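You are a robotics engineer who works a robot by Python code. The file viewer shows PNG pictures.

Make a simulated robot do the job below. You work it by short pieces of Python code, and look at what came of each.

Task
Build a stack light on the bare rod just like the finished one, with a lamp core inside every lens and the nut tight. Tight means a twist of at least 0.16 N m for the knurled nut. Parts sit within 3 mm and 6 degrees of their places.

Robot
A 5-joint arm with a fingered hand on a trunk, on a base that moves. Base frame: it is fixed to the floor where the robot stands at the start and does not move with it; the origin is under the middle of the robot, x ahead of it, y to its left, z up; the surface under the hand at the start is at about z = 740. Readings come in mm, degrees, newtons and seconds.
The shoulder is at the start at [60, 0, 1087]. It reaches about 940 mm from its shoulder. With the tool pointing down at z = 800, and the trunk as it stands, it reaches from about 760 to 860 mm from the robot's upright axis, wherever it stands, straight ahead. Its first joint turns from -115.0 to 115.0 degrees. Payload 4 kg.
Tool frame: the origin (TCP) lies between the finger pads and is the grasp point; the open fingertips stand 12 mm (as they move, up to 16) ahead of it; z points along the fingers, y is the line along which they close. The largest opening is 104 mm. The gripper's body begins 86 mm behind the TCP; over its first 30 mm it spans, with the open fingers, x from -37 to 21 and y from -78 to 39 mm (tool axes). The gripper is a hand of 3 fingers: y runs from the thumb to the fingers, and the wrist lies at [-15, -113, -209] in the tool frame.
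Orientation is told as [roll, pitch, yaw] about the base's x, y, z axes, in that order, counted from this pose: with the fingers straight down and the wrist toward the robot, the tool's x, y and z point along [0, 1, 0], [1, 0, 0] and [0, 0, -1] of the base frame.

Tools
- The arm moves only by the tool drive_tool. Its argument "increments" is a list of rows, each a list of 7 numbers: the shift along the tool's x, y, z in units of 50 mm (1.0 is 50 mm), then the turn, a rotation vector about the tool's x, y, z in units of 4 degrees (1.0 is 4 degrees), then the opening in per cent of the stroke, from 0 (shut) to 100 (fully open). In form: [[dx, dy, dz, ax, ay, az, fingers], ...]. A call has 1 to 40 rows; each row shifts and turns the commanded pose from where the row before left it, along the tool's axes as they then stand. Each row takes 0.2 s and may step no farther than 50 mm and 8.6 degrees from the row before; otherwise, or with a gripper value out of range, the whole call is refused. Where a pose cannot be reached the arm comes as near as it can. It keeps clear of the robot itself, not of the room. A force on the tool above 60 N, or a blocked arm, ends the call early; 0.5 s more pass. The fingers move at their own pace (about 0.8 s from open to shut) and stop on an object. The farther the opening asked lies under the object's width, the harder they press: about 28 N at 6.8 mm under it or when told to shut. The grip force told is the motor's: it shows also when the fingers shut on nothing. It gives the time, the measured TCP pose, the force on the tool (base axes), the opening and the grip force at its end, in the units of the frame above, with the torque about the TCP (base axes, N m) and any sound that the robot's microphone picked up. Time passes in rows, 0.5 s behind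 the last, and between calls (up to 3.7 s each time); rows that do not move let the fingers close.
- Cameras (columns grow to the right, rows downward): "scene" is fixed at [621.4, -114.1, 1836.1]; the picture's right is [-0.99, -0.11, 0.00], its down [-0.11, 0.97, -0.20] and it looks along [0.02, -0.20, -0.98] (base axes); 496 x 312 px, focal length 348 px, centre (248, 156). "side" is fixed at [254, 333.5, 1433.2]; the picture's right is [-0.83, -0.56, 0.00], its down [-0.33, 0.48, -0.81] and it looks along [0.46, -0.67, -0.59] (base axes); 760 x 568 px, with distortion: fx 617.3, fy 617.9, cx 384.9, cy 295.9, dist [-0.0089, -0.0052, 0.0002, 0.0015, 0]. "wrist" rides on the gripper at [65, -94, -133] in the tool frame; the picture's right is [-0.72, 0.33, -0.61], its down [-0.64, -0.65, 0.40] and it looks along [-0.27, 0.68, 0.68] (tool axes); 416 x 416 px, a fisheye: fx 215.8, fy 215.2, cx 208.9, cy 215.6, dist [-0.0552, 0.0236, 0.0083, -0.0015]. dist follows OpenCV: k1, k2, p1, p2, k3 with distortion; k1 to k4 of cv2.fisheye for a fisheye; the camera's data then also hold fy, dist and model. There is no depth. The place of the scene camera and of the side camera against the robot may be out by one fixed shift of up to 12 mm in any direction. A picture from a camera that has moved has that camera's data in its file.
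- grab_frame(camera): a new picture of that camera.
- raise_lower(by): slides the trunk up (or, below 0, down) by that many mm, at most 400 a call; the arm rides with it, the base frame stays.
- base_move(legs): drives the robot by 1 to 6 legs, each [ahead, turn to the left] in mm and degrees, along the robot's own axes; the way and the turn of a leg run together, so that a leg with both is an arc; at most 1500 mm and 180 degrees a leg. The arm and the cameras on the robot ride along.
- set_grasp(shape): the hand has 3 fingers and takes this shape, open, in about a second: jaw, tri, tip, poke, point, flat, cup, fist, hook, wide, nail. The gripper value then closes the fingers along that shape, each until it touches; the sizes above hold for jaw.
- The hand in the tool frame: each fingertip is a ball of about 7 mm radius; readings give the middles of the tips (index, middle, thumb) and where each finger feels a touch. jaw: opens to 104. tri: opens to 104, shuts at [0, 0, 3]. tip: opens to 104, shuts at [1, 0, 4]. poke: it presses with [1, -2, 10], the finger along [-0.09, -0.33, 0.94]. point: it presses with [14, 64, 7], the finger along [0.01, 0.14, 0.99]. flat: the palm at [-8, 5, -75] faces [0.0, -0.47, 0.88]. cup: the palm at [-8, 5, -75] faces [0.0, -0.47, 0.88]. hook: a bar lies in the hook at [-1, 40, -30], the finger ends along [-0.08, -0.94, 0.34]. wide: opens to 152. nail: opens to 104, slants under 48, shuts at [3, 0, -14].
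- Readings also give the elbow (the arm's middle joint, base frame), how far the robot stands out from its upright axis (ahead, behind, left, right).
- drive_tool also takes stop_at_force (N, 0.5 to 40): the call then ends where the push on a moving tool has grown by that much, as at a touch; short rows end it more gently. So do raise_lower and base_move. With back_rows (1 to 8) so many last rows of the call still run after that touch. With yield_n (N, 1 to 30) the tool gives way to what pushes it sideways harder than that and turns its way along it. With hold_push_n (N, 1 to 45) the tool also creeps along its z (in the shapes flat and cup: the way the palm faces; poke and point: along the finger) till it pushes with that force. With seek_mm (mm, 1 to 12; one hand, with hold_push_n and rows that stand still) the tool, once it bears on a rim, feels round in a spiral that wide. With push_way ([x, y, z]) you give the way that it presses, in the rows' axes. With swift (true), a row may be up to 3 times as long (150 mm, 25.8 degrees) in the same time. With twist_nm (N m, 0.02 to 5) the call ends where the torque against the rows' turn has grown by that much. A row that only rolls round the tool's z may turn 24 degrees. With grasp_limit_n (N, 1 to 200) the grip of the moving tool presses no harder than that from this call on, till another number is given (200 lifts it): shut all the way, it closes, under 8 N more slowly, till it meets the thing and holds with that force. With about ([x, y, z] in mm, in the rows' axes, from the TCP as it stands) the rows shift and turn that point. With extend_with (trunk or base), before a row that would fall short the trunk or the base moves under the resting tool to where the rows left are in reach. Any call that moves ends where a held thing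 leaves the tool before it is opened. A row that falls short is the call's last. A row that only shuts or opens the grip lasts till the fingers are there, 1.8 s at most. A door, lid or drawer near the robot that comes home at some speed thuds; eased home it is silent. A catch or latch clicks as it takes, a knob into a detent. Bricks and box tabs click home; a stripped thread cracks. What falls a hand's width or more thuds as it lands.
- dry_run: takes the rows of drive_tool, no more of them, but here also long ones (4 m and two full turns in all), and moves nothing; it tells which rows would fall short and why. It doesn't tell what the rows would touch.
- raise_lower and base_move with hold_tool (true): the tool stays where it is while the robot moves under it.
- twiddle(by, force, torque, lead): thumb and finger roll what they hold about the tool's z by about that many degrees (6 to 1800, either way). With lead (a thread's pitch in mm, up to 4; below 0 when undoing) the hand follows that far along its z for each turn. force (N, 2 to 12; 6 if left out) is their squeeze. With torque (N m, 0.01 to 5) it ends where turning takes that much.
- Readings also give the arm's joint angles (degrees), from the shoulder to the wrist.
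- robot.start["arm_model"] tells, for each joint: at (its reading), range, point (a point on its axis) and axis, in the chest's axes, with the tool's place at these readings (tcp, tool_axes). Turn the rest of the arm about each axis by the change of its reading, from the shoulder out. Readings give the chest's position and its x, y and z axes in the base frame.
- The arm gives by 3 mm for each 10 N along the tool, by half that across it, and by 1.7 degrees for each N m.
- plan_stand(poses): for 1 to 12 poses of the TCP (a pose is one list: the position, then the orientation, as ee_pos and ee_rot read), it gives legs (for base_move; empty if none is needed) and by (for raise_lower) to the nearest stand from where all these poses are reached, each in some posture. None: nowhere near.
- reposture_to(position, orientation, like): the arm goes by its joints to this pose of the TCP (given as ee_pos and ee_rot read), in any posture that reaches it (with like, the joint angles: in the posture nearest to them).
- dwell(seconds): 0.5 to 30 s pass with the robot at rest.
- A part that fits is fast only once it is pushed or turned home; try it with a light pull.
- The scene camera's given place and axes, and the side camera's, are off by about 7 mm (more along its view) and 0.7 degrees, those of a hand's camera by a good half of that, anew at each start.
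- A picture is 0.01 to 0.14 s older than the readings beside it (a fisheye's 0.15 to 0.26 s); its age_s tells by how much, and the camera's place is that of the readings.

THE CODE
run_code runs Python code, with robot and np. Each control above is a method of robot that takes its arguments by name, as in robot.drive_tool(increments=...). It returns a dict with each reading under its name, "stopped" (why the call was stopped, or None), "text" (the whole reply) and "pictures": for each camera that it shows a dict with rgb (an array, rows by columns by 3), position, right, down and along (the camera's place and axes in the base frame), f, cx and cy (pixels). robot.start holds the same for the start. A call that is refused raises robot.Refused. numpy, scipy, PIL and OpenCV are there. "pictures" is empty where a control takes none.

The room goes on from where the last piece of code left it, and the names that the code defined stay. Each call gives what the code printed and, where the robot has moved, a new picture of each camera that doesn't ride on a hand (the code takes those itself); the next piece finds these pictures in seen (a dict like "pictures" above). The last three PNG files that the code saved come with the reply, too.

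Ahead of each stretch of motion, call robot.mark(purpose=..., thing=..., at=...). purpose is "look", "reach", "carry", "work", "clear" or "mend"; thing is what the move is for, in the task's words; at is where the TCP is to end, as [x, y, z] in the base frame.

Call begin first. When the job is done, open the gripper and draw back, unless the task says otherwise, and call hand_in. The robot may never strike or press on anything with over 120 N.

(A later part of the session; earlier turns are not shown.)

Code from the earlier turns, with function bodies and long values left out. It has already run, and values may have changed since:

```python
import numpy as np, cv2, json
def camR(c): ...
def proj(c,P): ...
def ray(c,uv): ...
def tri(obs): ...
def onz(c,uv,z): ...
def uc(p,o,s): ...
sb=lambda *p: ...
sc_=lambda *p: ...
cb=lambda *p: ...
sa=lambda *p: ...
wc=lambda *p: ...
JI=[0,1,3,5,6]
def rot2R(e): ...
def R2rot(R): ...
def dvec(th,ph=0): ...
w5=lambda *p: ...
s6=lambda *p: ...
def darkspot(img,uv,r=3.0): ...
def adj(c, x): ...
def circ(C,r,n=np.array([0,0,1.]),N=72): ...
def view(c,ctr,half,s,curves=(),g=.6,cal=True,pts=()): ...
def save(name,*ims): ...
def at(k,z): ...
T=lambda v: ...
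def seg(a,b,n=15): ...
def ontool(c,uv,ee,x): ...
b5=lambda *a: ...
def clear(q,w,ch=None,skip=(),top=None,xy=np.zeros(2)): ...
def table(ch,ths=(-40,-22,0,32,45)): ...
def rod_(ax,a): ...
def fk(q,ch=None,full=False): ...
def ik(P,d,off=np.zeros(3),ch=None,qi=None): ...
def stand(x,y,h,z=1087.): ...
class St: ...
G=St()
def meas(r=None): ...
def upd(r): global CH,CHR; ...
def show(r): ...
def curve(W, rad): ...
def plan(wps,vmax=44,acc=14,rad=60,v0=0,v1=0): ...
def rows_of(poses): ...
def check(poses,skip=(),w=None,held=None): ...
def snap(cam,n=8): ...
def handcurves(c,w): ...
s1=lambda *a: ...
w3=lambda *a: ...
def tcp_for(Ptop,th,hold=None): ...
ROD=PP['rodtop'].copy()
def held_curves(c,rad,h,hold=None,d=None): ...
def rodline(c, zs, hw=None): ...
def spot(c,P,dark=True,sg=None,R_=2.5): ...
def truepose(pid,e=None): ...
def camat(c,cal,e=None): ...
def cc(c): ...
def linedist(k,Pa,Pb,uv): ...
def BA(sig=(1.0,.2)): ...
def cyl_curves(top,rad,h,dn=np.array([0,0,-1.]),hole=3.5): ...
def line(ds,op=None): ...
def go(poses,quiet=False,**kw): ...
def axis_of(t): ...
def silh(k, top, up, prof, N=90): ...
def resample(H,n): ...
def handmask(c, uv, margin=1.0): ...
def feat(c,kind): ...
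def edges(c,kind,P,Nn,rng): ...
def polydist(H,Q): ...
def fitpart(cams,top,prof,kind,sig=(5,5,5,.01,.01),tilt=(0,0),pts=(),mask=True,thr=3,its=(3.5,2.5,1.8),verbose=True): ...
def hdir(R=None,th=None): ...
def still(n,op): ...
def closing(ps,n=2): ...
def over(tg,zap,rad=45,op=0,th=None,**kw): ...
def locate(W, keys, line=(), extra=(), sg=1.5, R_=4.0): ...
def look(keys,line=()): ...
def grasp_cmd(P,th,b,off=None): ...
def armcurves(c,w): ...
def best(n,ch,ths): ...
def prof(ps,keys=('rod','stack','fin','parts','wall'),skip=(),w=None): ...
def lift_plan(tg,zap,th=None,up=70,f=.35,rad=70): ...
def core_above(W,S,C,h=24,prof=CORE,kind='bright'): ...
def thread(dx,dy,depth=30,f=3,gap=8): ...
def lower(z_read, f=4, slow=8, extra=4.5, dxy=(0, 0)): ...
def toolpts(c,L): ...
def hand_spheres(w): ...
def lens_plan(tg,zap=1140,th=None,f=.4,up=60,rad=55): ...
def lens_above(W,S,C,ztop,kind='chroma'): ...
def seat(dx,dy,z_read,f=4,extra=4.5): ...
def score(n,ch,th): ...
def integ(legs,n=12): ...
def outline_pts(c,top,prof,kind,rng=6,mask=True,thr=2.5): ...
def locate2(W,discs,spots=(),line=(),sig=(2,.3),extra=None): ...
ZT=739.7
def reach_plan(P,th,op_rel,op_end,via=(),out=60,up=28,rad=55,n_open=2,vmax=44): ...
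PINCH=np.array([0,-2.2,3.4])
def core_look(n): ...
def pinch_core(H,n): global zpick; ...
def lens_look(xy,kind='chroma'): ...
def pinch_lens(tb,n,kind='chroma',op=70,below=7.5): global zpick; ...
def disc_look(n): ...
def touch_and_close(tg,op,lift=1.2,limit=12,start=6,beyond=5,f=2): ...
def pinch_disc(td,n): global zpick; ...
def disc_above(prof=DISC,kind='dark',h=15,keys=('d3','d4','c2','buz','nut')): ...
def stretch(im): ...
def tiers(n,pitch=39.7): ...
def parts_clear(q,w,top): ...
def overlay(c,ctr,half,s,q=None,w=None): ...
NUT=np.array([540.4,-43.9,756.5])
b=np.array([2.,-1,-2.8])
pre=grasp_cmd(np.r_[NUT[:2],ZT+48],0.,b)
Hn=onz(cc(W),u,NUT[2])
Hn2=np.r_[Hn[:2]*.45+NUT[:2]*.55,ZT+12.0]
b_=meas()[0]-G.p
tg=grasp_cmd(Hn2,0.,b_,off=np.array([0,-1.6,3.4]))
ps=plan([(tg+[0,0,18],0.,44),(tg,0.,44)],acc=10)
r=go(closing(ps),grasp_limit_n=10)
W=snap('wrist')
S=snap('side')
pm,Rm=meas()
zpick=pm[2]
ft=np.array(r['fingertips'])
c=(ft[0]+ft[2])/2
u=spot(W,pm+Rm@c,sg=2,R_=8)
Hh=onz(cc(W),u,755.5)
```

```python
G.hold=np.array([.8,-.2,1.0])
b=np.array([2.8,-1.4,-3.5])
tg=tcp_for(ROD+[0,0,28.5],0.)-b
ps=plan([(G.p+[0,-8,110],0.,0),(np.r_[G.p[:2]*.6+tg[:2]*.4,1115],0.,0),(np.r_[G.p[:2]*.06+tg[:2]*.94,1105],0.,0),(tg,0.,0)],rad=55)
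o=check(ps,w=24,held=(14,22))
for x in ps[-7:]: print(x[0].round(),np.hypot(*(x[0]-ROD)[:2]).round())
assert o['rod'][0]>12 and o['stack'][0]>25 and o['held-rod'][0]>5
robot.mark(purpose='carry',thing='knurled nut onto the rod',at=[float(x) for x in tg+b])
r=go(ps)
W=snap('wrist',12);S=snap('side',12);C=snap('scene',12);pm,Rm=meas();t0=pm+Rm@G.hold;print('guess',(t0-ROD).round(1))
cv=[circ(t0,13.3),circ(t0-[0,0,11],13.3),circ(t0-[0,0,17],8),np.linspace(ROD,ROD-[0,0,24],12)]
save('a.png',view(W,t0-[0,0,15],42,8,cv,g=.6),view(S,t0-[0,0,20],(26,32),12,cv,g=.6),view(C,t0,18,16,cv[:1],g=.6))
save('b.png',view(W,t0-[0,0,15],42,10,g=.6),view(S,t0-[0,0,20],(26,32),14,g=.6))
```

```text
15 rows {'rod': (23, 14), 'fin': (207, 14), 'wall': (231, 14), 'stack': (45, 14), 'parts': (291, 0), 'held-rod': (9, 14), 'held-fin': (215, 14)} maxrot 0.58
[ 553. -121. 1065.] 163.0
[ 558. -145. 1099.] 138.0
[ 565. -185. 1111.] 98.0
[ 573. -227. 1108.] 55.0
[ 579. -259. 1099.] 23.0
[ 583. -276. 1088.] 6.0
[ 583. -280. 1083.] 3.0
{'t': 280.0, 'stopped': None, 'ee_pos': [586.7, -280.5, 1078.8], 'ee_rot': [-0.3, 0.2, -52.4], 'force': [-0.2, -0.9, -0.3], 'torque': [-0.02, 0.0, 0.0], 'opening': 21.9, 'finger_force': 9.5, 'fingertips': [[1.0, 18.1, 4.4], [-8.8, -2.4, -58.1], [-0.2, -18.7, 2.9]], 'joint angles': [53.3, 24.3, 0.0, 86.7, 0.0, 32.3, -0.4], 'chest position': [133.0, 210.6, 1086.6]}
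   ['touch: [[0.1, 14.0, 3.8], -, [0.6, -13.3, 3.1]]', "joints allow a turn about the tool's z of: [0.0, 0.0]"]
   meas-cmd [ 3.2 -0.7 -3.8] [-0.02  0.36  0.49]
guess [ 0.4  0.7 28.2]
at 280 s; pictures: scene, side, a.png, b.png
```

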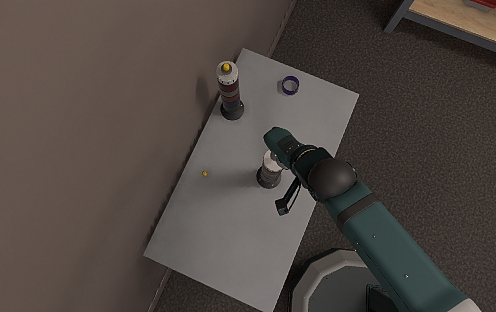

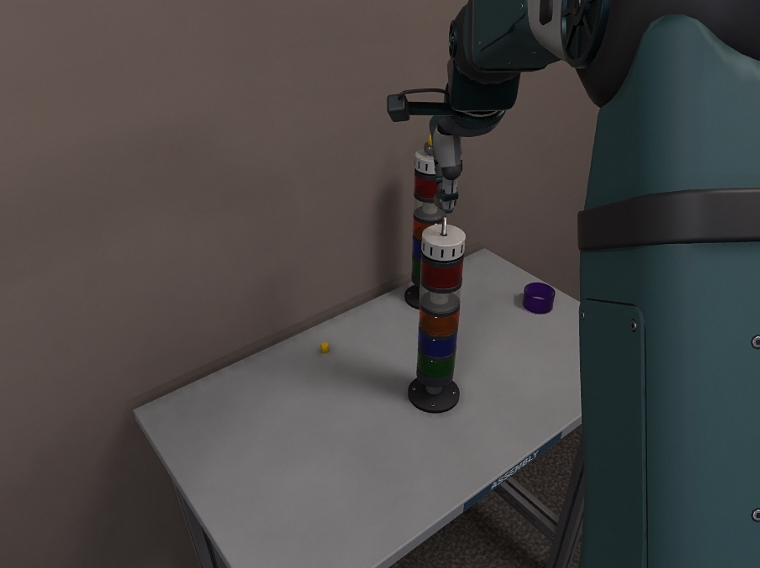

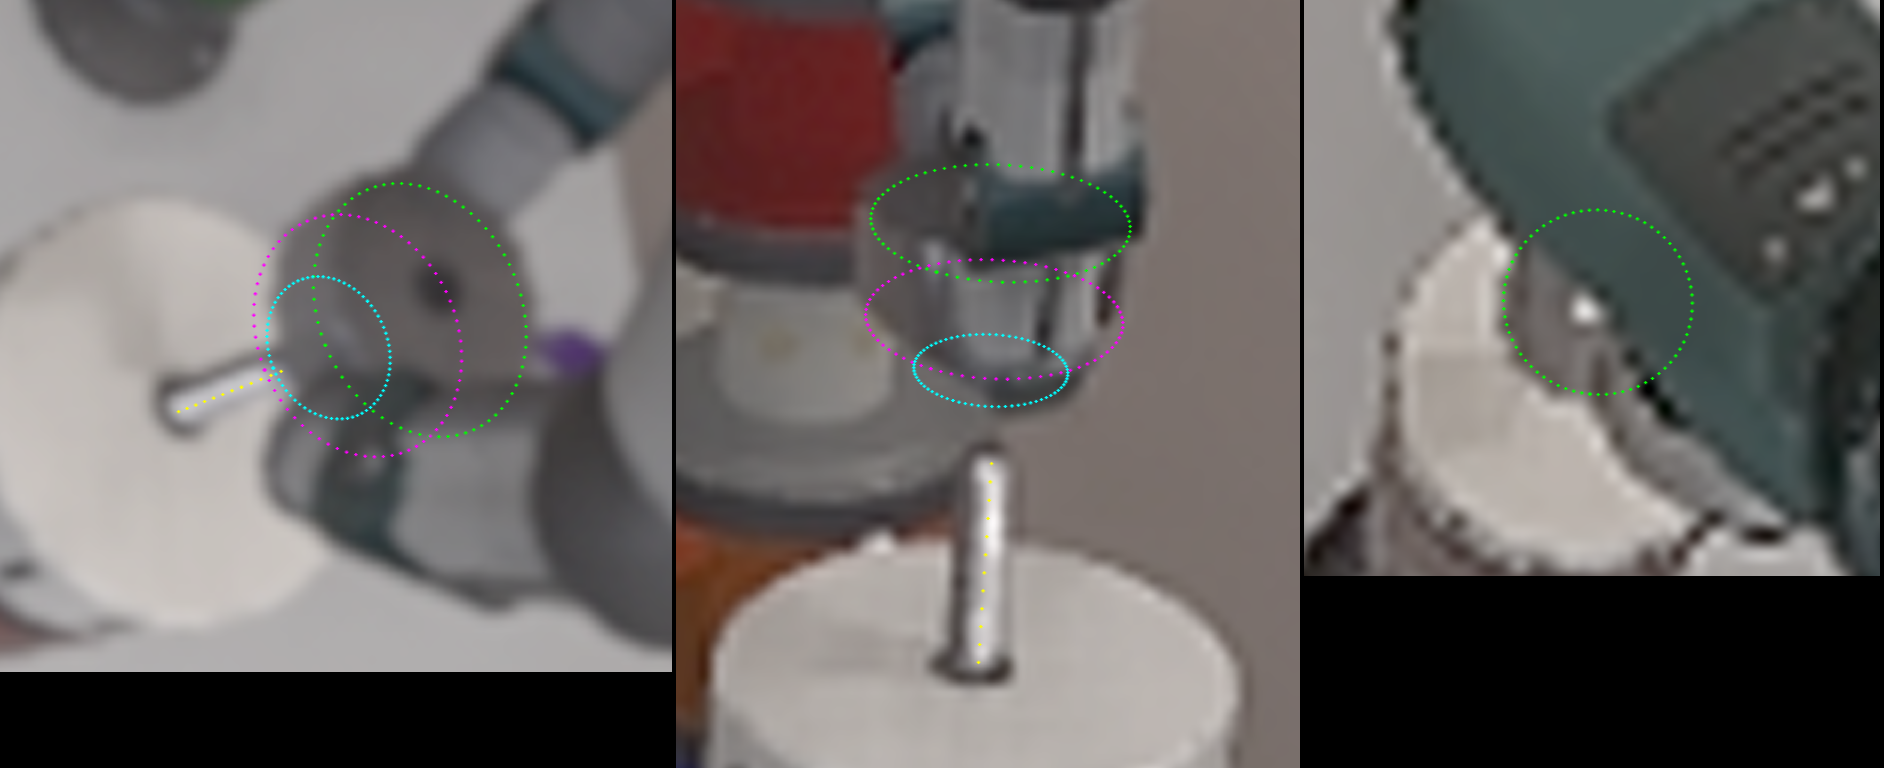

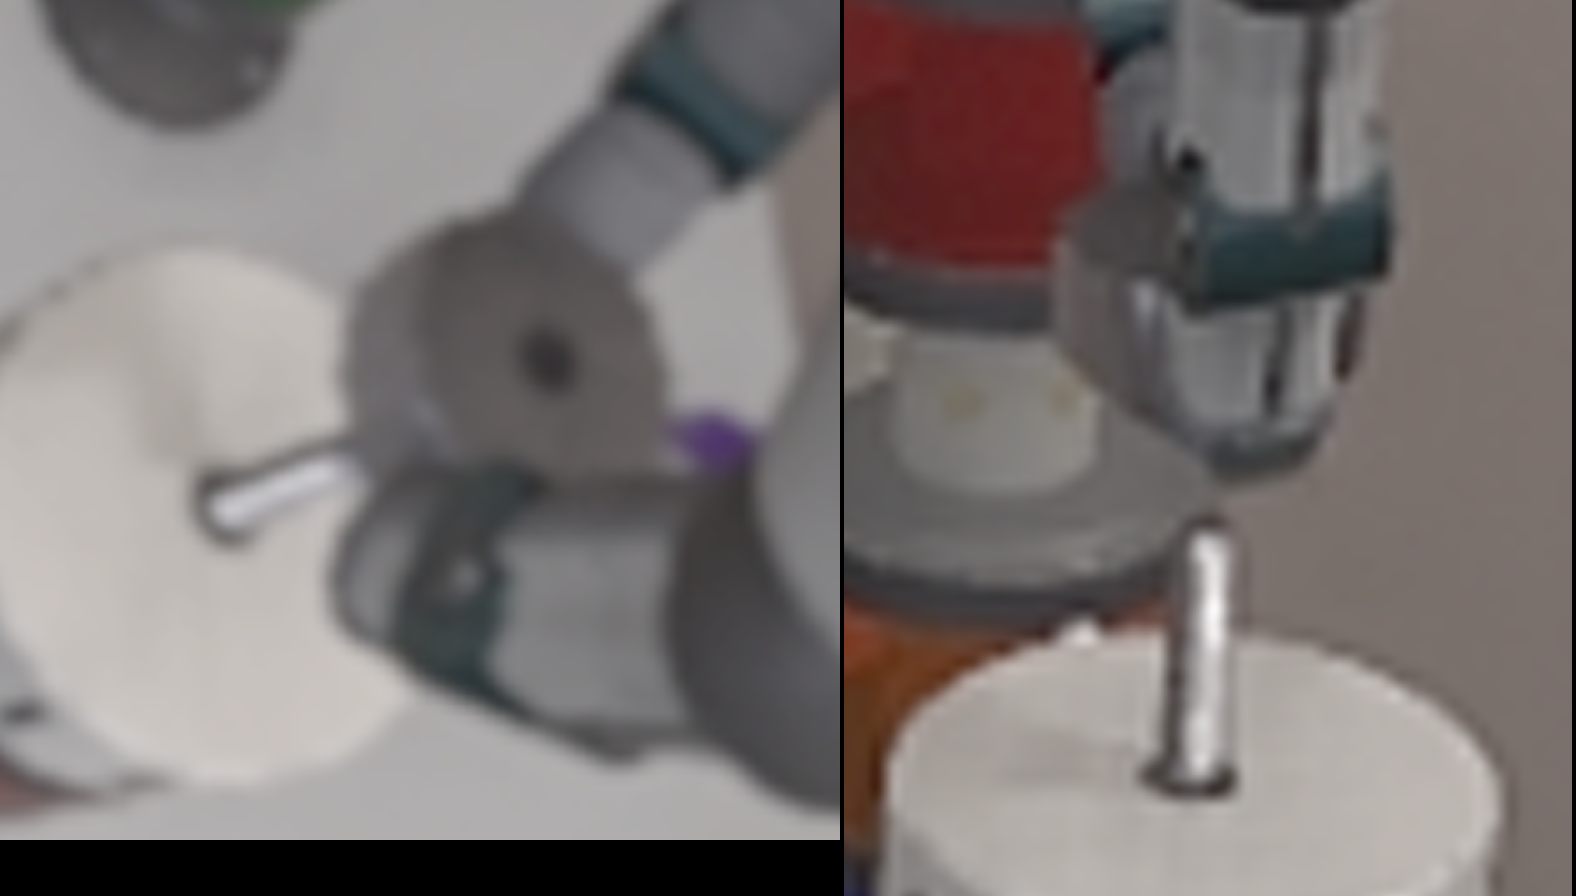

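```python
uW=spot(W,t0,sg=2,R_=8);uC=spot(C,t0-[0,0,8.5],dark=False,sg=.8,R_=2.5)
print('W hole in tool',[(Rm.T@(onz(cc(W),uW,z)-pm)).round(1) for z in (pm[2]-1,pm[2]-2.5,pm[2]+1)])
print('scene bright spot',(onz(cc(C),uC,t0[2]-8.5)-ROD).round(1))
# hand pose from the rod and the buzzer as the wrist camera sees them
bz,_=fitpart([S,C],np.r_[ROD[:2],1026],[(0,27.6),(23,27.6)],'bright',sig=(2,2,2,.01,.01),thr=2,its=(2.5,2,1.5));print('buzzer (fixed cams) - rod',(bz-ROD).round(1))
bw,_=fitpart([W],bz,[(0,27.6),(23,27.6)],'bright',sig=(4,4,.05,.01,.01),thr=2,its=(3,2,1.5));print('buzzer (wrist) - rod',(bw-ROD).round(1))
print(rodline(W,[1030,1034,1038,1042]))
save('a.png',view(W,t0-[0,0,2],26,20,g=.8)[:,:,:],stretch(view(S,t0-[0,0,8],(18,20),24,g=1)) if False else view(S,t0-[0,0,8],(18,20),24,g=.6))
print(view.o)
```

```text
W hole in tool [array([0.1, 2.8, 1. ]), array([-0.7,  3.9,  2.5]), array([ 1.1,  1.4, -1. ])]
scene bright spot [ 1.6  0.4 19.7]
top [ 587.  -280.  1025.5] tilt [ 0. -0.] edge bias [-0.1  -0.53] n [78, 43] sd [0.22 0.38 0.28 0.01 0.01] cost 22.6
buzzer (fixed cams) - rod [  0.2   0.6 -24.2]
top [ 586.9 -281.2 1025.5] tilt [-0. -0.] edge bias [-0.18] n [55] sd [0.14 0.18 0.05 0.01 0.01] cost 11.5
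buzzer (wrist) - rod [  0.1  -0.6 -24.2]
[(array([173.23812145, 264.64471812]), np.float64(-4.8), np.float64(5.82)), (array([175.27203283, 263.85015396]), np.float64(-4.8), np.float64(5.63)), (array([177.3725926 , 263.02622038]), np.float64(-4.8), np.float64(5.56)), (array([181.93017517, 268.21710564]), np.float64(1.7), np.float64(-7.37))]
(427, 183, 24)
at 280 s; pictures: a.png
```

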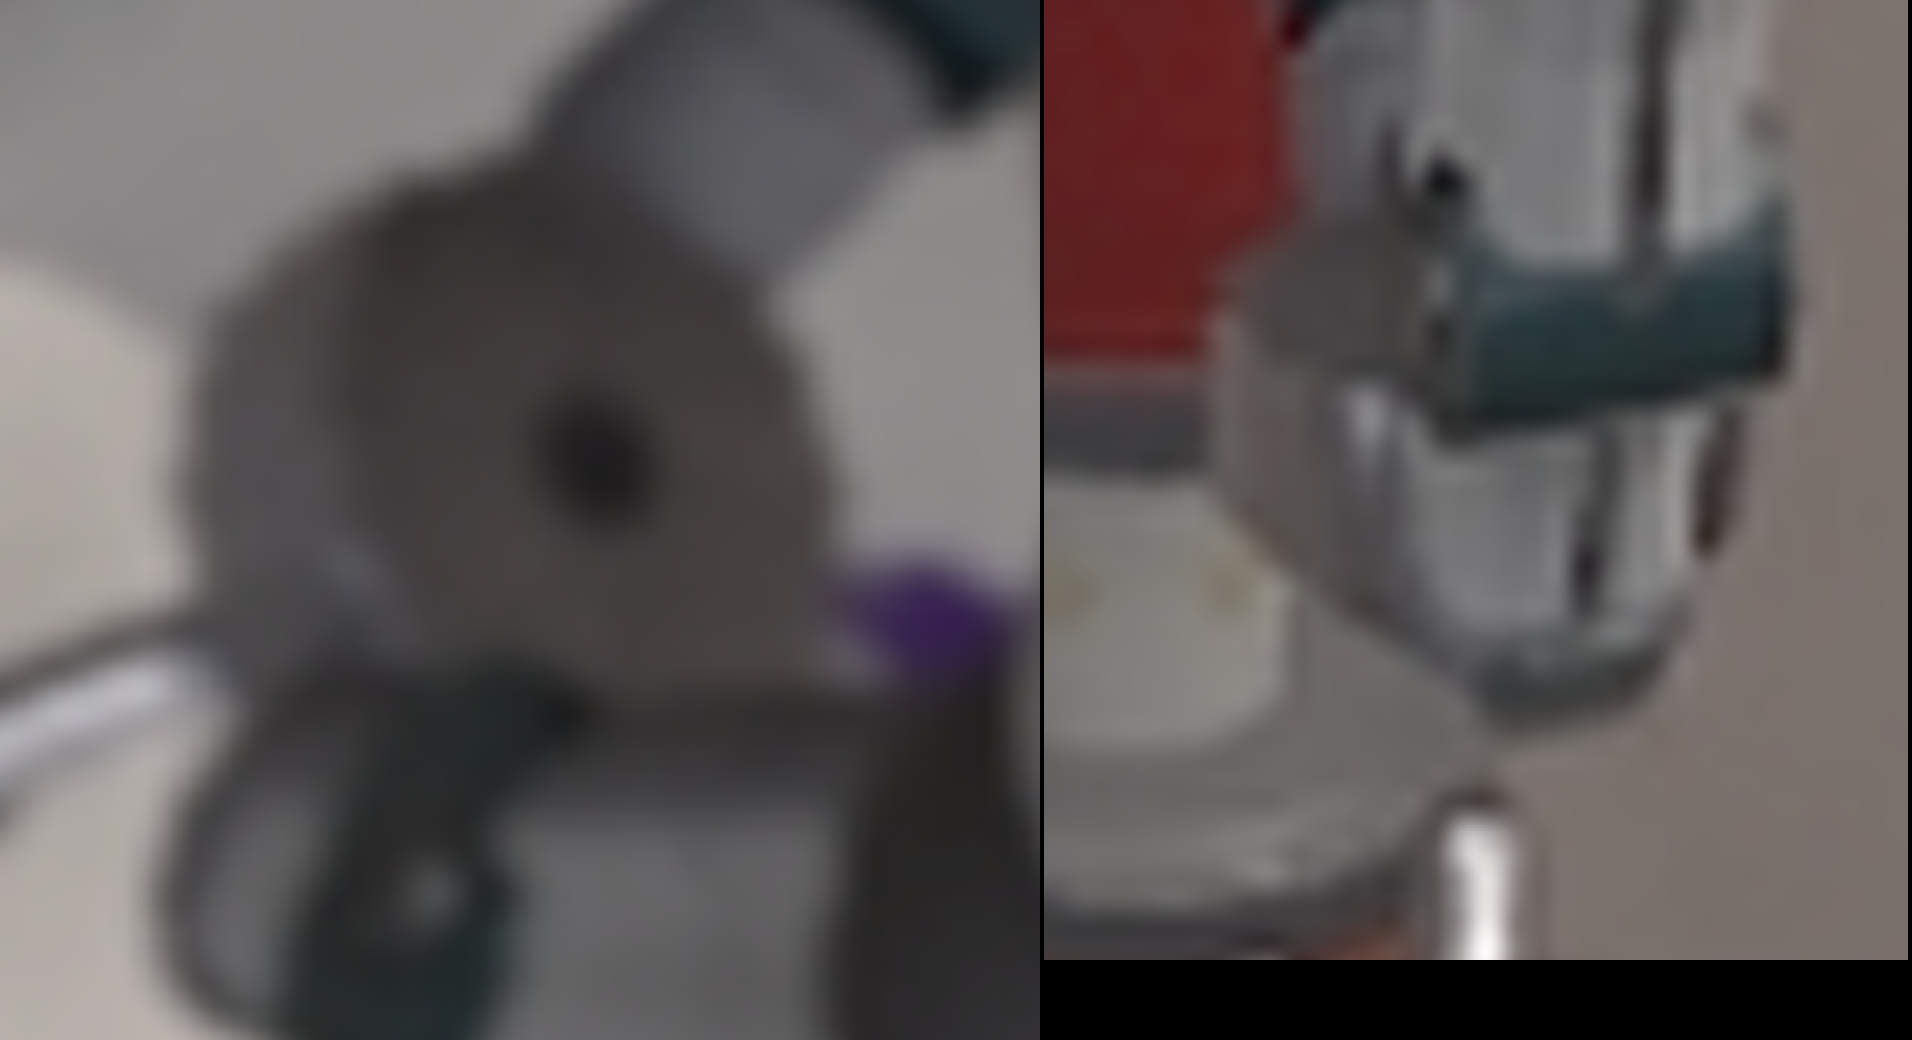

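```python
print('px at pick',u.round(2),'now',uW.round(2))
k=cc(W);print('cam in tool',(Rm.T@(np.array(k['position'])-pm)).round(1),'raw',(Rm.T@(np.array(W['position'])-pm)).round(1))
print(G.log[-2][2]['ee_pos'],G.log[-1][2]['ee_pos'])
ft=np.array(G.last['fingertips']);print(proj(k,np.array([pm+Rm@f for f in ft])).round(1))
```

```text
px at pick [205.58 254.74] now [205.49 254.71]
cam in tool [  65.7  -92.6 -131.1] raw [  64.8  -92.7 -133.9]
[539.7, -45.5, 755.8] [586.7, -280.5, 1078.8]
[[208.3 241.6]
 [269.3 243.1]
 [194.8 276.8]]
at 280 s; pictures: none, as the robot has not moved
```

```python
robot.mark(purpose='carry',thing='knurled nut onto the rod tip',at=[585.5,-280.5,1066.])
z0=meas()[0][2];c0=G.p.copy()
r=go(line([(-1.5,.2,-z) for z in [2.5,5]+list(np.arange(6.5,24,1.5))]),stop_at_force=3)
print('down by',(z0-r['ee_pos'][2]).round(1))
W=snap('wrist',12);S=snap('side',12);C=snap('scene',12);pm,Rm=meas();t0=np.r_[ROD[:2],pm[2]-1]
uW2=spot(W,uW,sg=2,R_=6);print('hole px',uW2)
cv=[circ(t0,13.5),circ(t0-[0,0,11],13.5),circ(t0-[0,0,17],8),np.linspace(ROD,ROD-[0,0,24],12)]
save('a.png',view(W,t0-[0,0,15],36,9,g=.6),view(S,t0-[0,0,15],(22,28),14,cv,g=.6),view(C,t0,14,20,cv[:1],g=.6))
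```

```text
{'t': 283.2, 'stopped': None, 'ee_pos': [586.1, -281.3, 1056.6], 'ee_rot': [0.0, 0.3, -52.6], 'force': [-0.2, 0.2, -1.4], 'torque': [0.01, -0.01, 0.0], 'opening': 21.5, 'finger_force': 9.7, 'fingertips': [[1.0, 18.1, 4.4], [-8.8, -2.4, -58.1], [0.5, -19.3, 2.5]], 'joint angles': [53.4, 25.3, 0.0, 88.9, 0.0, 29.0, 0.0], 'chest position': [133.1, 210.5, 1086.6]}
   ['touch: [[-1.3, 13.8, 3.8], -, [0.8, -12.9, 3.3]]', "joints allow a turn about the tool's z of: [0.0, 0.0]"]
   meas-cmd [ 4.1 -1.7 -3. ] [0.24 0.18 0.38]
down by 22.2
hole px [205.44086432 254.61174127]
at 283 s; pictures: scene, side, a.png
```

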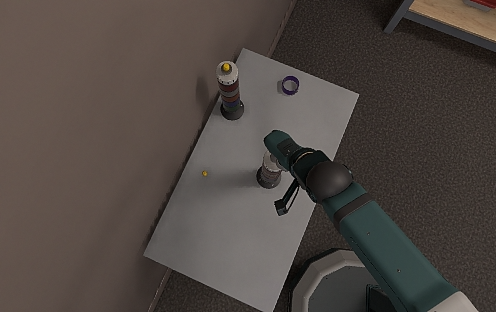

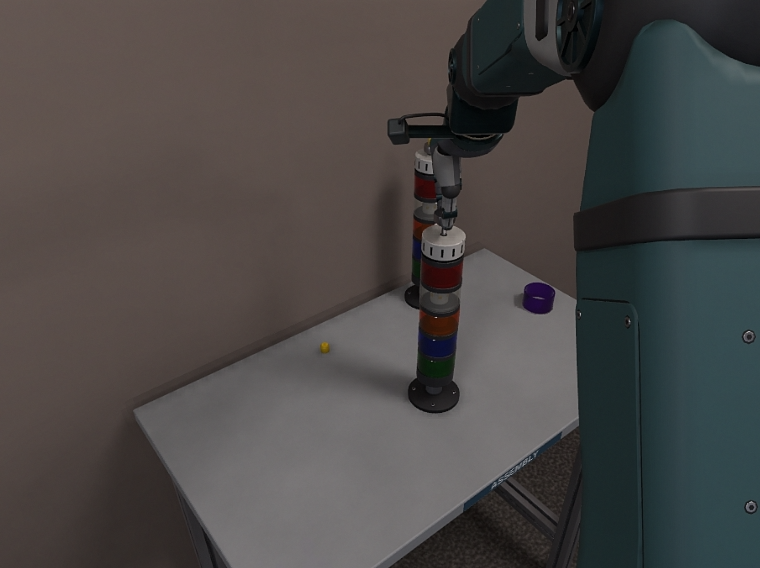

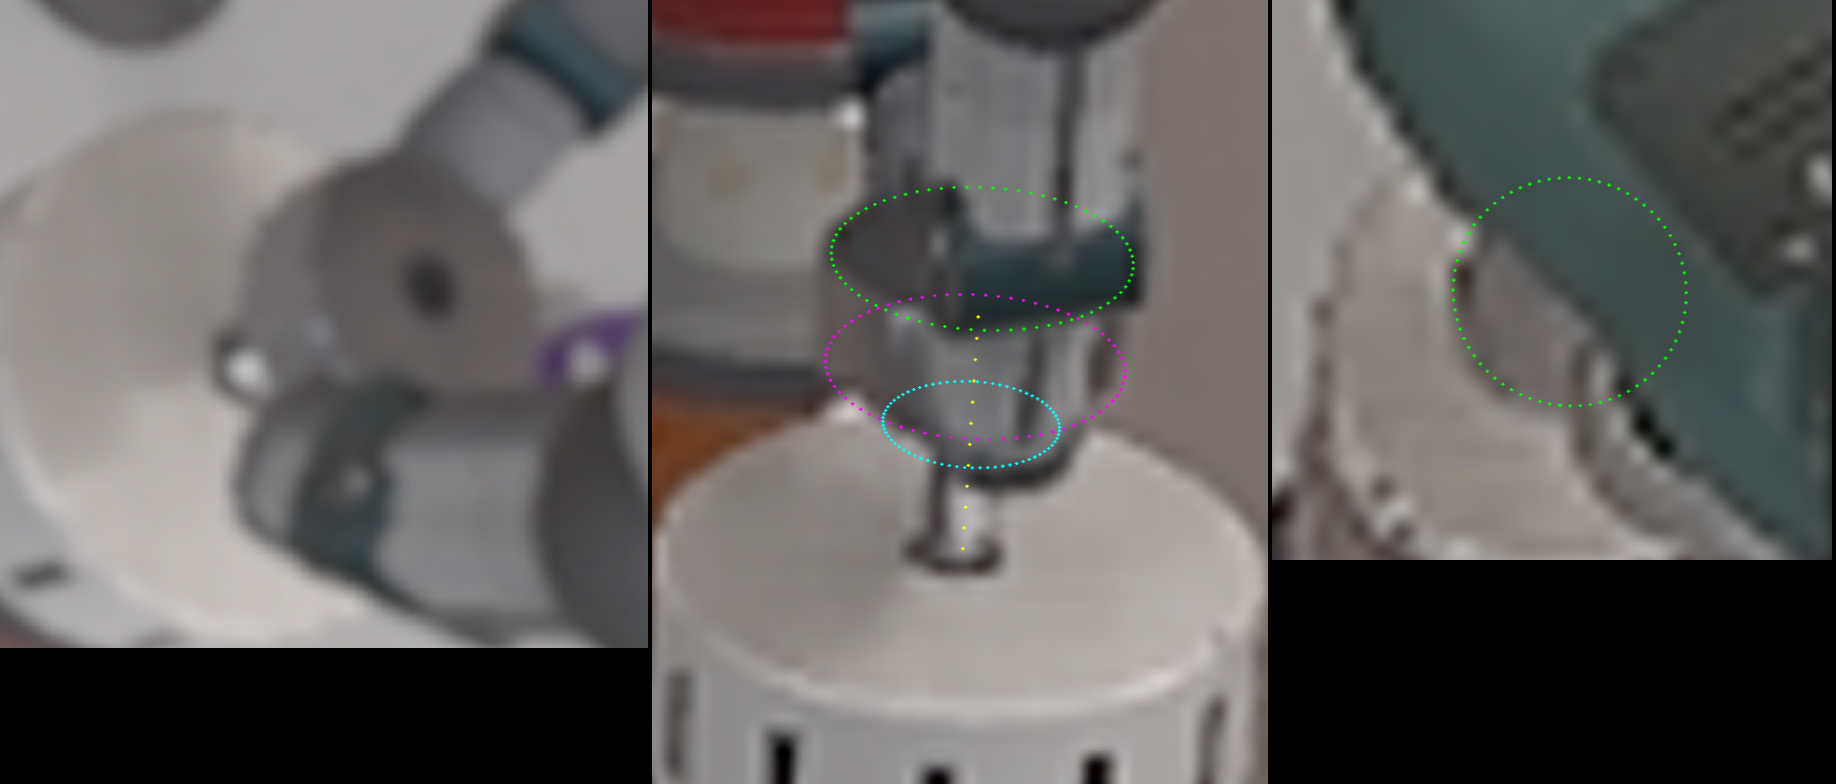

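```python
robot.mark(purpose='carry',thing='knurled nut down to its thread',at=[586.,-281.,1046.])
z1=meas()[0][2]
r=go(line([(0,0,-z) for z in np.arange(1.5,17,1.5)]),stop_at_force=3)
print('down by',(z1-r['ee_pos'][2]).round(1), 'total from pick',r['ee_pos'][2]-zpick)
W=snap('wrist',12);S=snap('side',12);C=snap('scene',12);pm,Rm=meas();t0=np.r_[ROD[:2],pm[2]-1]
uW2=spot(W,uW,sg=2,R_=6);print('hole px',uW2)
cv=[circ(t0,13.5),circ(t0-[0,0,11],13.5),circ(t0-[0,0,17],8),np.linspace(ROD,ROD-[0,0,24],12)]
save('a.png',view(W,t0-[0,0,10],36,9,g=.6),view(S,t0-[0,0,12],(22,26),14,cv,g=.6),view(S,t0-[0,0,12],(22,26),14,g=.6))
```

```text
{'t': 285.6, 'stopped': "stopped in row 9: the force on the tool changed by as much as was asked; the commanded pose now lies on the row's line, as far along as the tool got", 'ee_pos': [587.2, -282.0, 1046.3], 'ee_rot': [0.0, 0.2, -52.6], 'force': [-0.5, -0.9, 0.9], 'torque': [-0.04, -0.02, -0.01], 'opening': 21.4, 'finger_force': 10.1, 'fingertips': [[-0.4, 16.7, 4.1], [-8.8, -2.4, -58.1], [0.0, -16.7, 2.8]], 'joint angles': [53.4, 25.9, 0.0, 89.8, 0.0, 27.6, 0.0], 'chest position': [133.0, 210.5, 1086.6]}
   ['touch: [[0.5, 14.3, 4.1], -, [0.8, -12.8, 3.1]]', "joints allow a turn about the tool's z of: [0.0, 0.0]", "stopped in row 9: the force on the tool changed by as much as was asked; the commanded pose now lies on the row's line, as far along as the tool got"]
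   meas-cmd [ 4.1 -1.7 -3. ] [0.16 0.12 0.33]
down by 10.3 total from pick 290.5
hole px None
at 286 s; pictures: scene, side, a.png
```

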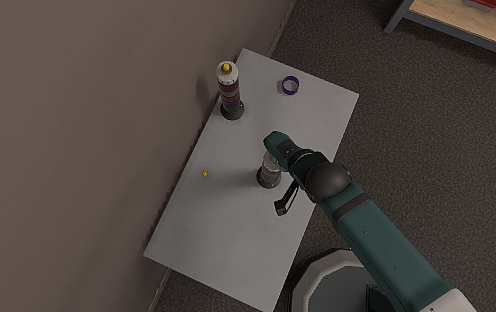

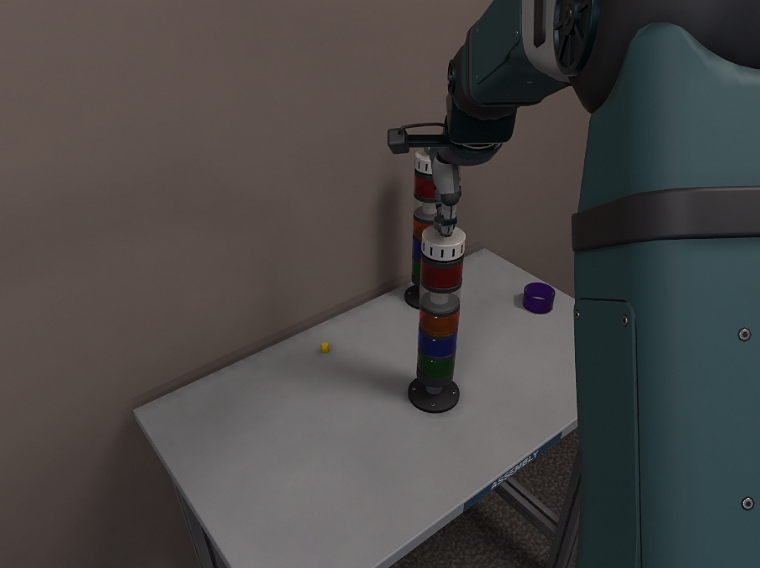

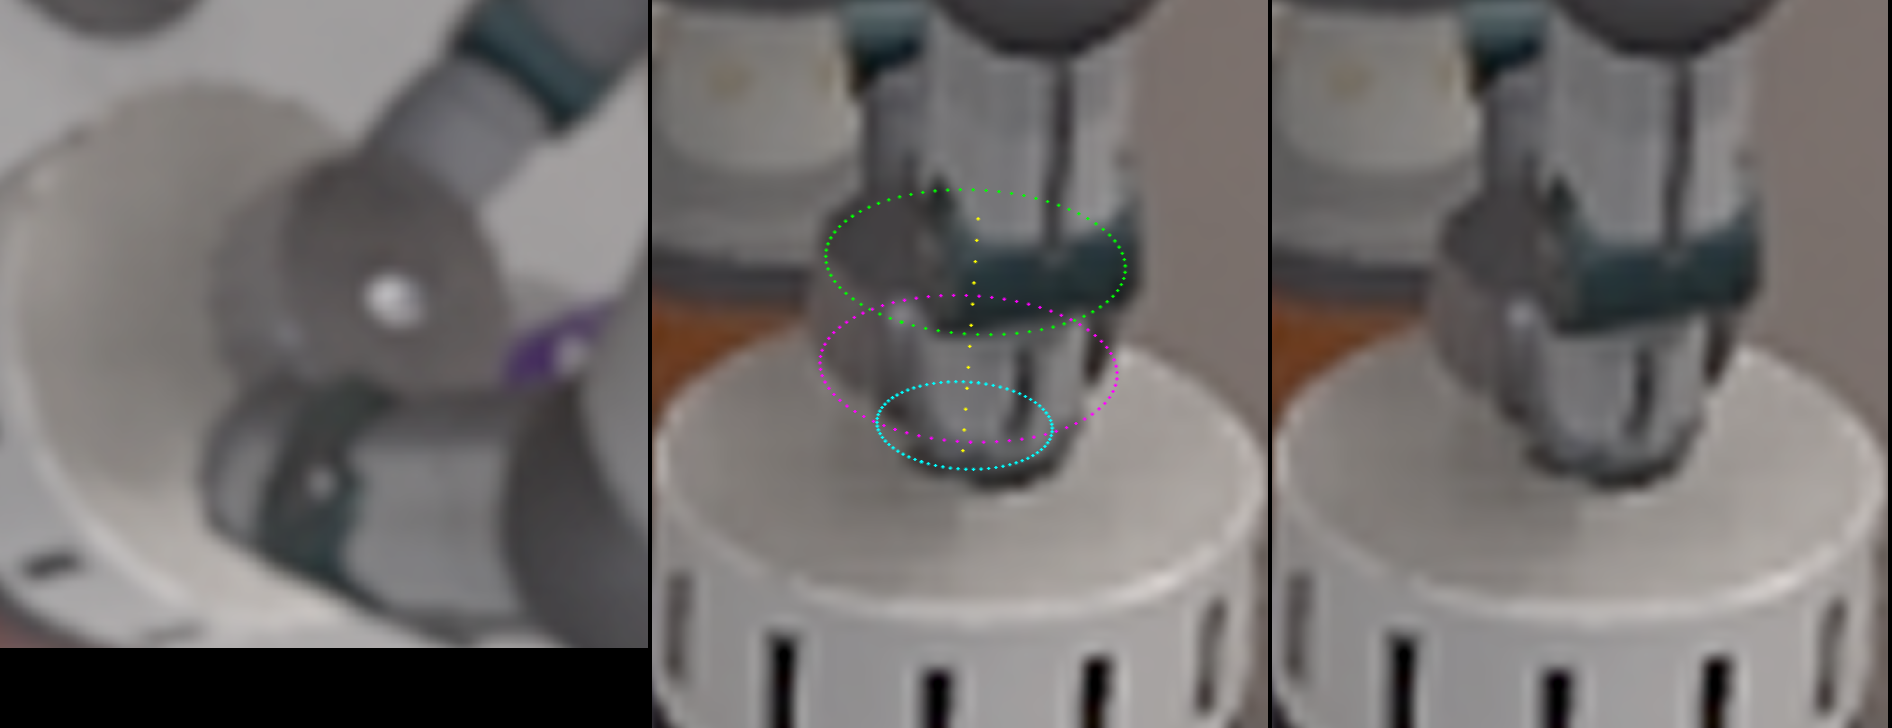

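```python
S0=S;W0=W
robot.mark(purpose='work',thing='screw the knurled nut down',at=[587.,-281.5,1043.])
r=robot.twiddle(by=720,force=10,torque=0.22,lead=1.0);upd(r);print(r['text'])
W=snap('wrist',12);S=snap('side',12);pm,Rm=meas();t0=np.r_[ROD[:2],1045.3]
cv=[circ(t0,13.5),circ(t0-[0,0,11],13.5),circ(t0-[0,0,17],8),np.linspace(ROD,ROD-[0,0,24],12)]
save('a.png',view(W,t0-[0,0,10],36,9,g=.6),view(S0,t0-[0,0,12],(22,26),14,cv[:1],g=.6),view(S,t0-[0,0,12],(22,26),14,cv[:1],g=.6))
```

```text
t: 319.6
ee_pos: [586.1, -281.3, 1043.7]
ee_rot: [0.0, 0.3, -52.6]
force: [-0.7, -0.4, 0.0]
torque: [0.0, -0.01, -0.02]
opening: 26.9
finger_force: 0.0
shape: tip
fingertips: [[7.8, 21.5, 4.0], [-9.1, -2.8, -51.3], [-7.7, -21.2, 2.8]]
joint angles: [53.3, 26.0, 0.0, 90.0, 0.0, 27.3, 0.0]
elbow: [307.8, 69.6, 1376.1]
trunk travel left (down, up): [-600.0, 390.0]
robot x, y, heading: [128.6, 205.4, 0.7]
stands out: [492.0, 286.0, 326.0, 543.0]
chest position: [133.1, 210.5, 1086.6]
chest axes: [[0.9999, 0.0114, 0.0], [-0.0114, 0.9999, 0.0001], [0.0, -0.0001, 1.0]]
fingers rolled: 727.0
strokes: 17
at 320 s; pictures: scene, side, a.png
```

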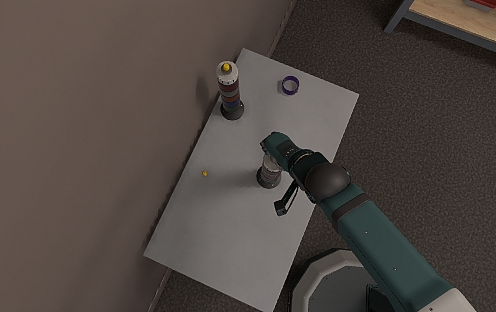

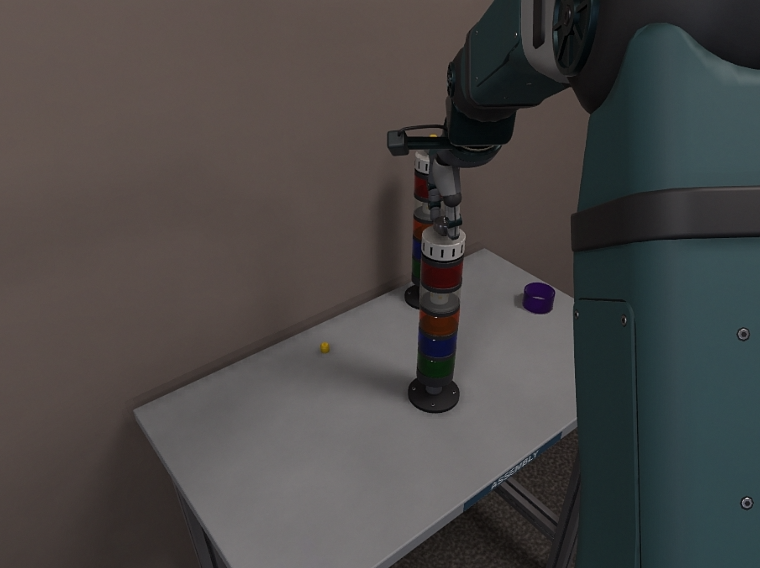

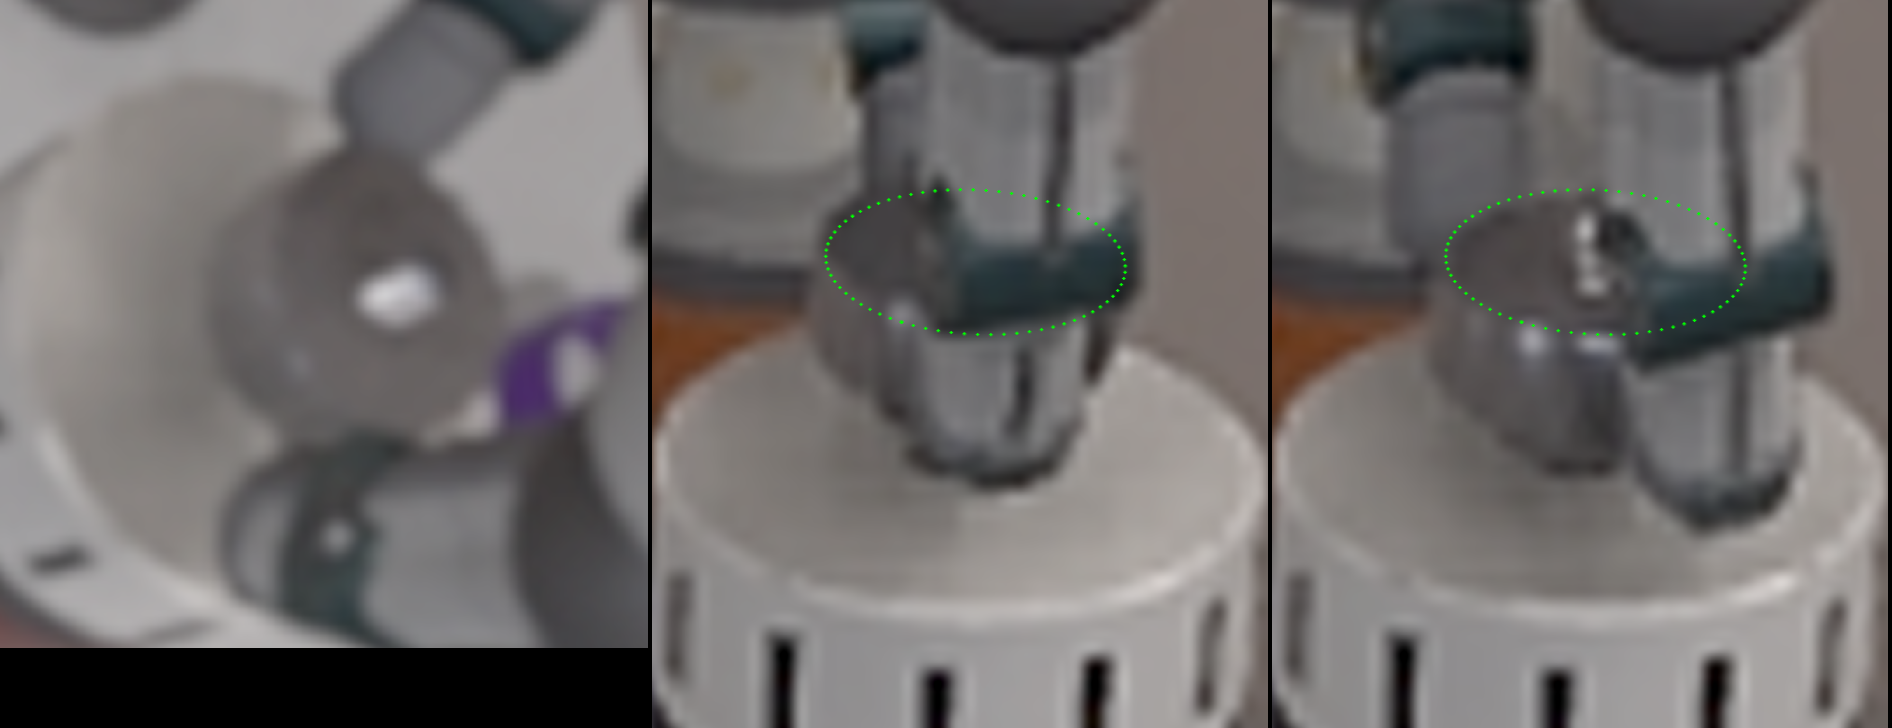

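```python
S1=S;W1=W
robot.mark(purpose='work',thing='tighten the knurled nut',at=[586.5,-281.5,1041.5])
r=robot.twiddle(by=1080,force=12,torque=0.22,lead=1.0);upd(r);print(r['text'])
W=snap('wrist',12);S=snap('side',12);pm,Rm=meas()
save('a.png',view(W,t0-[0,0,10],36,9,g=.6),view(S1,t0-[0,0,12],(22,26),14,cv[:1],g=.6),view(S,t0-[0,0,12],(22,26),14,cv[:1],g=.6))
```

```text
t: 348.2
ee_pos: [585.7, -280.2, 1043.1]
ee_rot: [0.0, 0.2, -52.7]
force: [-1.2, 0.6, -0.6]
mean force: [-0.39, 0.04, 0.06]
torque: [-0.03, -0.01, -0.06]
opening: 22.3
finger_force: 10.3
shape: tip
fingertips: [[0.0, 19.3, 4.5], [-8.6, -1.6, -58.9], [-0.3, -17.9, 3.0]]
touch: [[1.6, 14.6, 4.2], -, [-0.2, -12.5, 2.7]]
joint angles: [53.4, 26.0, 0.0, 90.1, 0.0, 27.1, 0.0]
elbow: [307.8, 69.6, 1376.1]
trunk travel left (down, up): [-600.0, 390.0]
robot x, y, heading: [128.5, 205.4, 0.6]
stands out: [489.0, 286.0, 326.0, 544.0]
chest position: [133.0, 210.5, 1086.6]
chest axes: [[0.9999, 0.0112, 0.0], [-0.0112, 0.9999, 0.0001], [0.0, -0.0001, 1.0]]
fingers rolled: 411.0
strokes: 10
stopped: the wrist has no room to roll
at 348 s; pictures: scene, side, a.png
```

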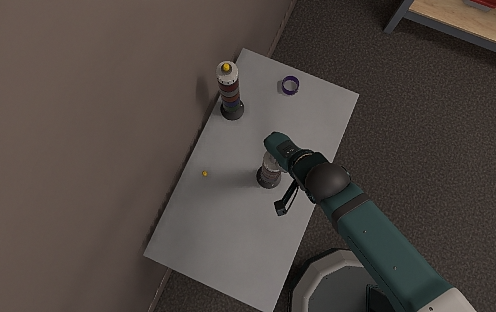

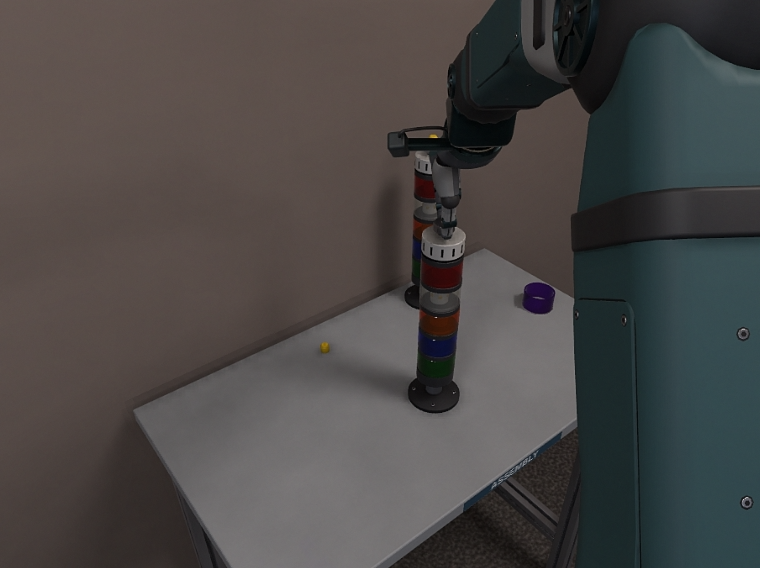

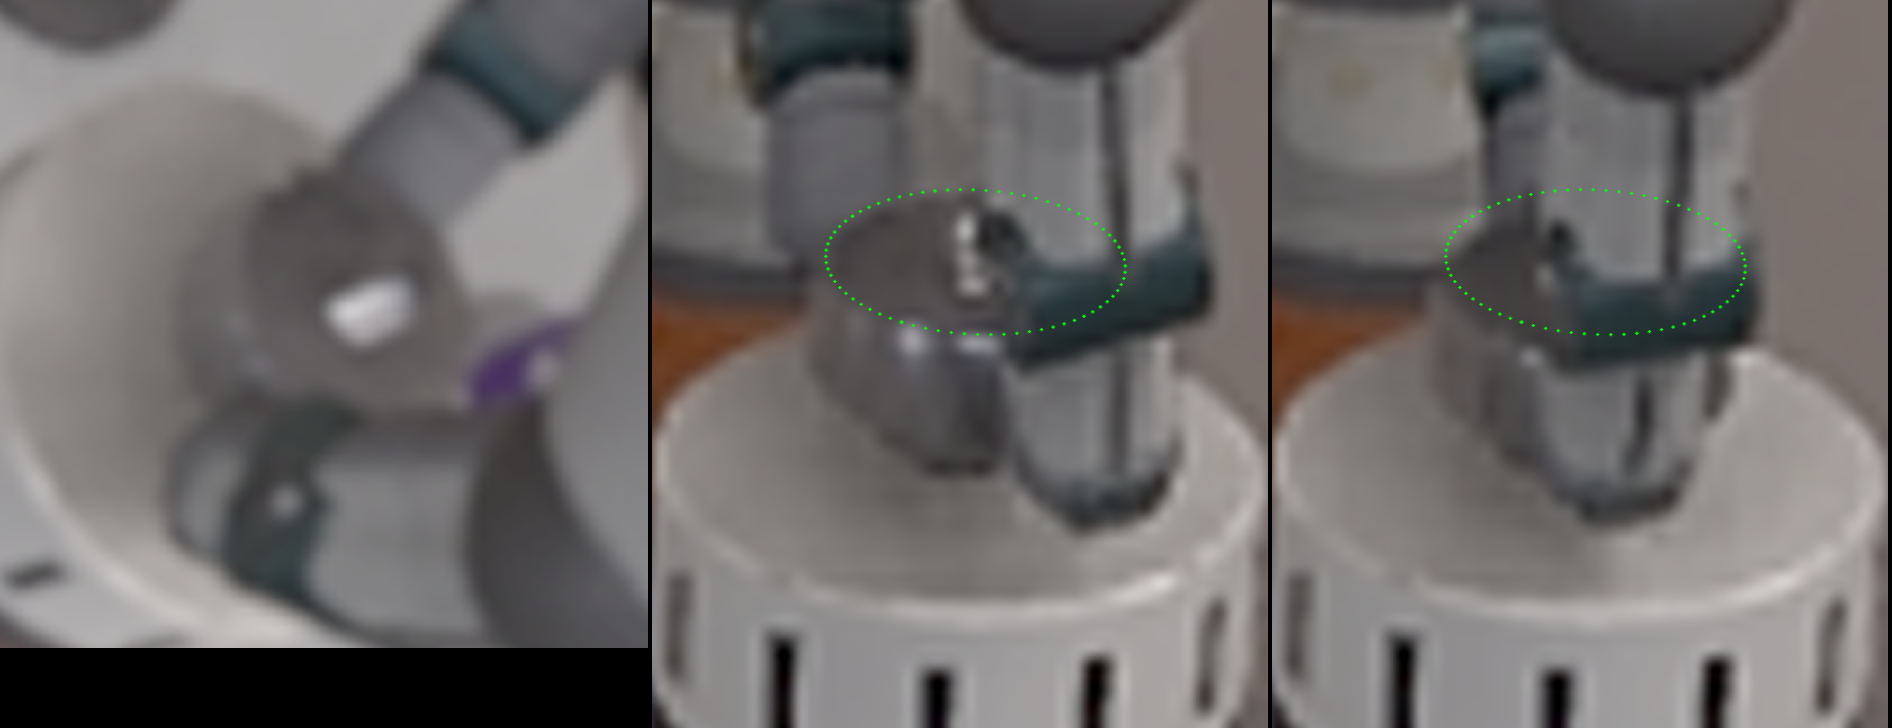

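```python
G.p,G.R,qn,_=ik(G.p-[0,0,(727+411)/360],dvec(0.));G.op=0;G.th=0.;G.ph=0.
print('cmd',G.p.round(1),'meas-cmd',(meas()[0]-G.p).round(1))
PIV=np.array([0,.7,3.6])
def lean(ths,op=0):
    P=G.p+G.R@PIV;out=[];qi=np.array(G.last['joint angles'])[JI]
    for th in ths:
        p_,R_,qi,e=ik(P,dvec(th),off=PIV,qi=qi);out.append((p_,R_,op,qi,th,0.))
    return out
def yaw(R): return np.degrees(np.arctan2(R[1,1],R[0,1]))
ps=lean(np.arange(-.4,-14.1,-.4))
for x in ps[4::6]: print(round(x[4],1),'yaw of pinch line',round(yaw(x[1]),1),'its slope',round(np.degrees(x[1][2,1]),2),x[3].round(1),{k:round(v) for k,v in clear(x[3],22,skip=G.gone,top=1026).items()})
print(np.round(rows_of(ps)[:2],3),yaw(G.R))
print(robot.dry_run(increments=rows_of(ps))['text'])
T=np.array([r['torque'] for _,_,r in G.log if np.linalg.norm(r['force'])<1.2]);print('torque noise',T.mean(0).round(3),T.std(0).round(3),len(T))
```

```text
cmd [ 583.1 -280.3 1046.1] meas-cmd [ 2.6  0.1 -3. ]
-2.0 yaw of pinch line -55.8 its slope 0.0 [53.8 25.2 91.  26.7  3.3] {'rod': 5, 'fin': 196, 'wall': 233, 'stack': 9, 'parts': 340}
-4.4 yaw of pinch line -59.2 its slope 0.0 [54.  25.  91.6 26.2  7.3] {'rod': 6, 'fin': 197, 'wall': 236, 'stack': 9, 'parts': 340}
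-6.8 yaw of pinch line -62.5 its slope 0.0 [54.2 24.7 92.2 25.5 11.2] {'rod': 6, 'fin': 197, 'wall': 238, 'stack': 9, 'parts': 341}
-9.2 yaw of pinch line -65.7 its slope 0.0 [54.4 24.3 93.1 24.6 15. ] {'rod': 6, 'fin': 197, 'wall': 240, 'stack': 9, 'parts': 341}
-11.6 yaw of pinch line -68.9 its slope 0.0 [54.6 23.9 94.1 23.4 18.8] {'rod': 6, 'fin': 198, 'wall': 242, 'stack': 9, 'parts': 342}
-14.0 yaw of pinch line -71.9 its slope 0.0 [54.8 23.5 95.2 22.1 22.5] {'rod': 6, 'fin': 199, 'wall': 245, 'stack': 9, 'parts': 342}
[[-0.    -0.     0.    -0.     0.1    0.142  0.   ]
 [-0.    -0.     0.    -0.001  0.1    0.142  0.   ]] -52.932188897813
every row is in reach
fingertips at the last pose, as now bent (base frame): [[593.0, -298.0, 1039.0], [564.0, -286.0, 1098.0], [581.0, -263.0, 1040.0]]
torque noise [-0.001  0.     0.001] [0.024 0.018 0.019] 72
at 348 s; pictures: scene, side
```

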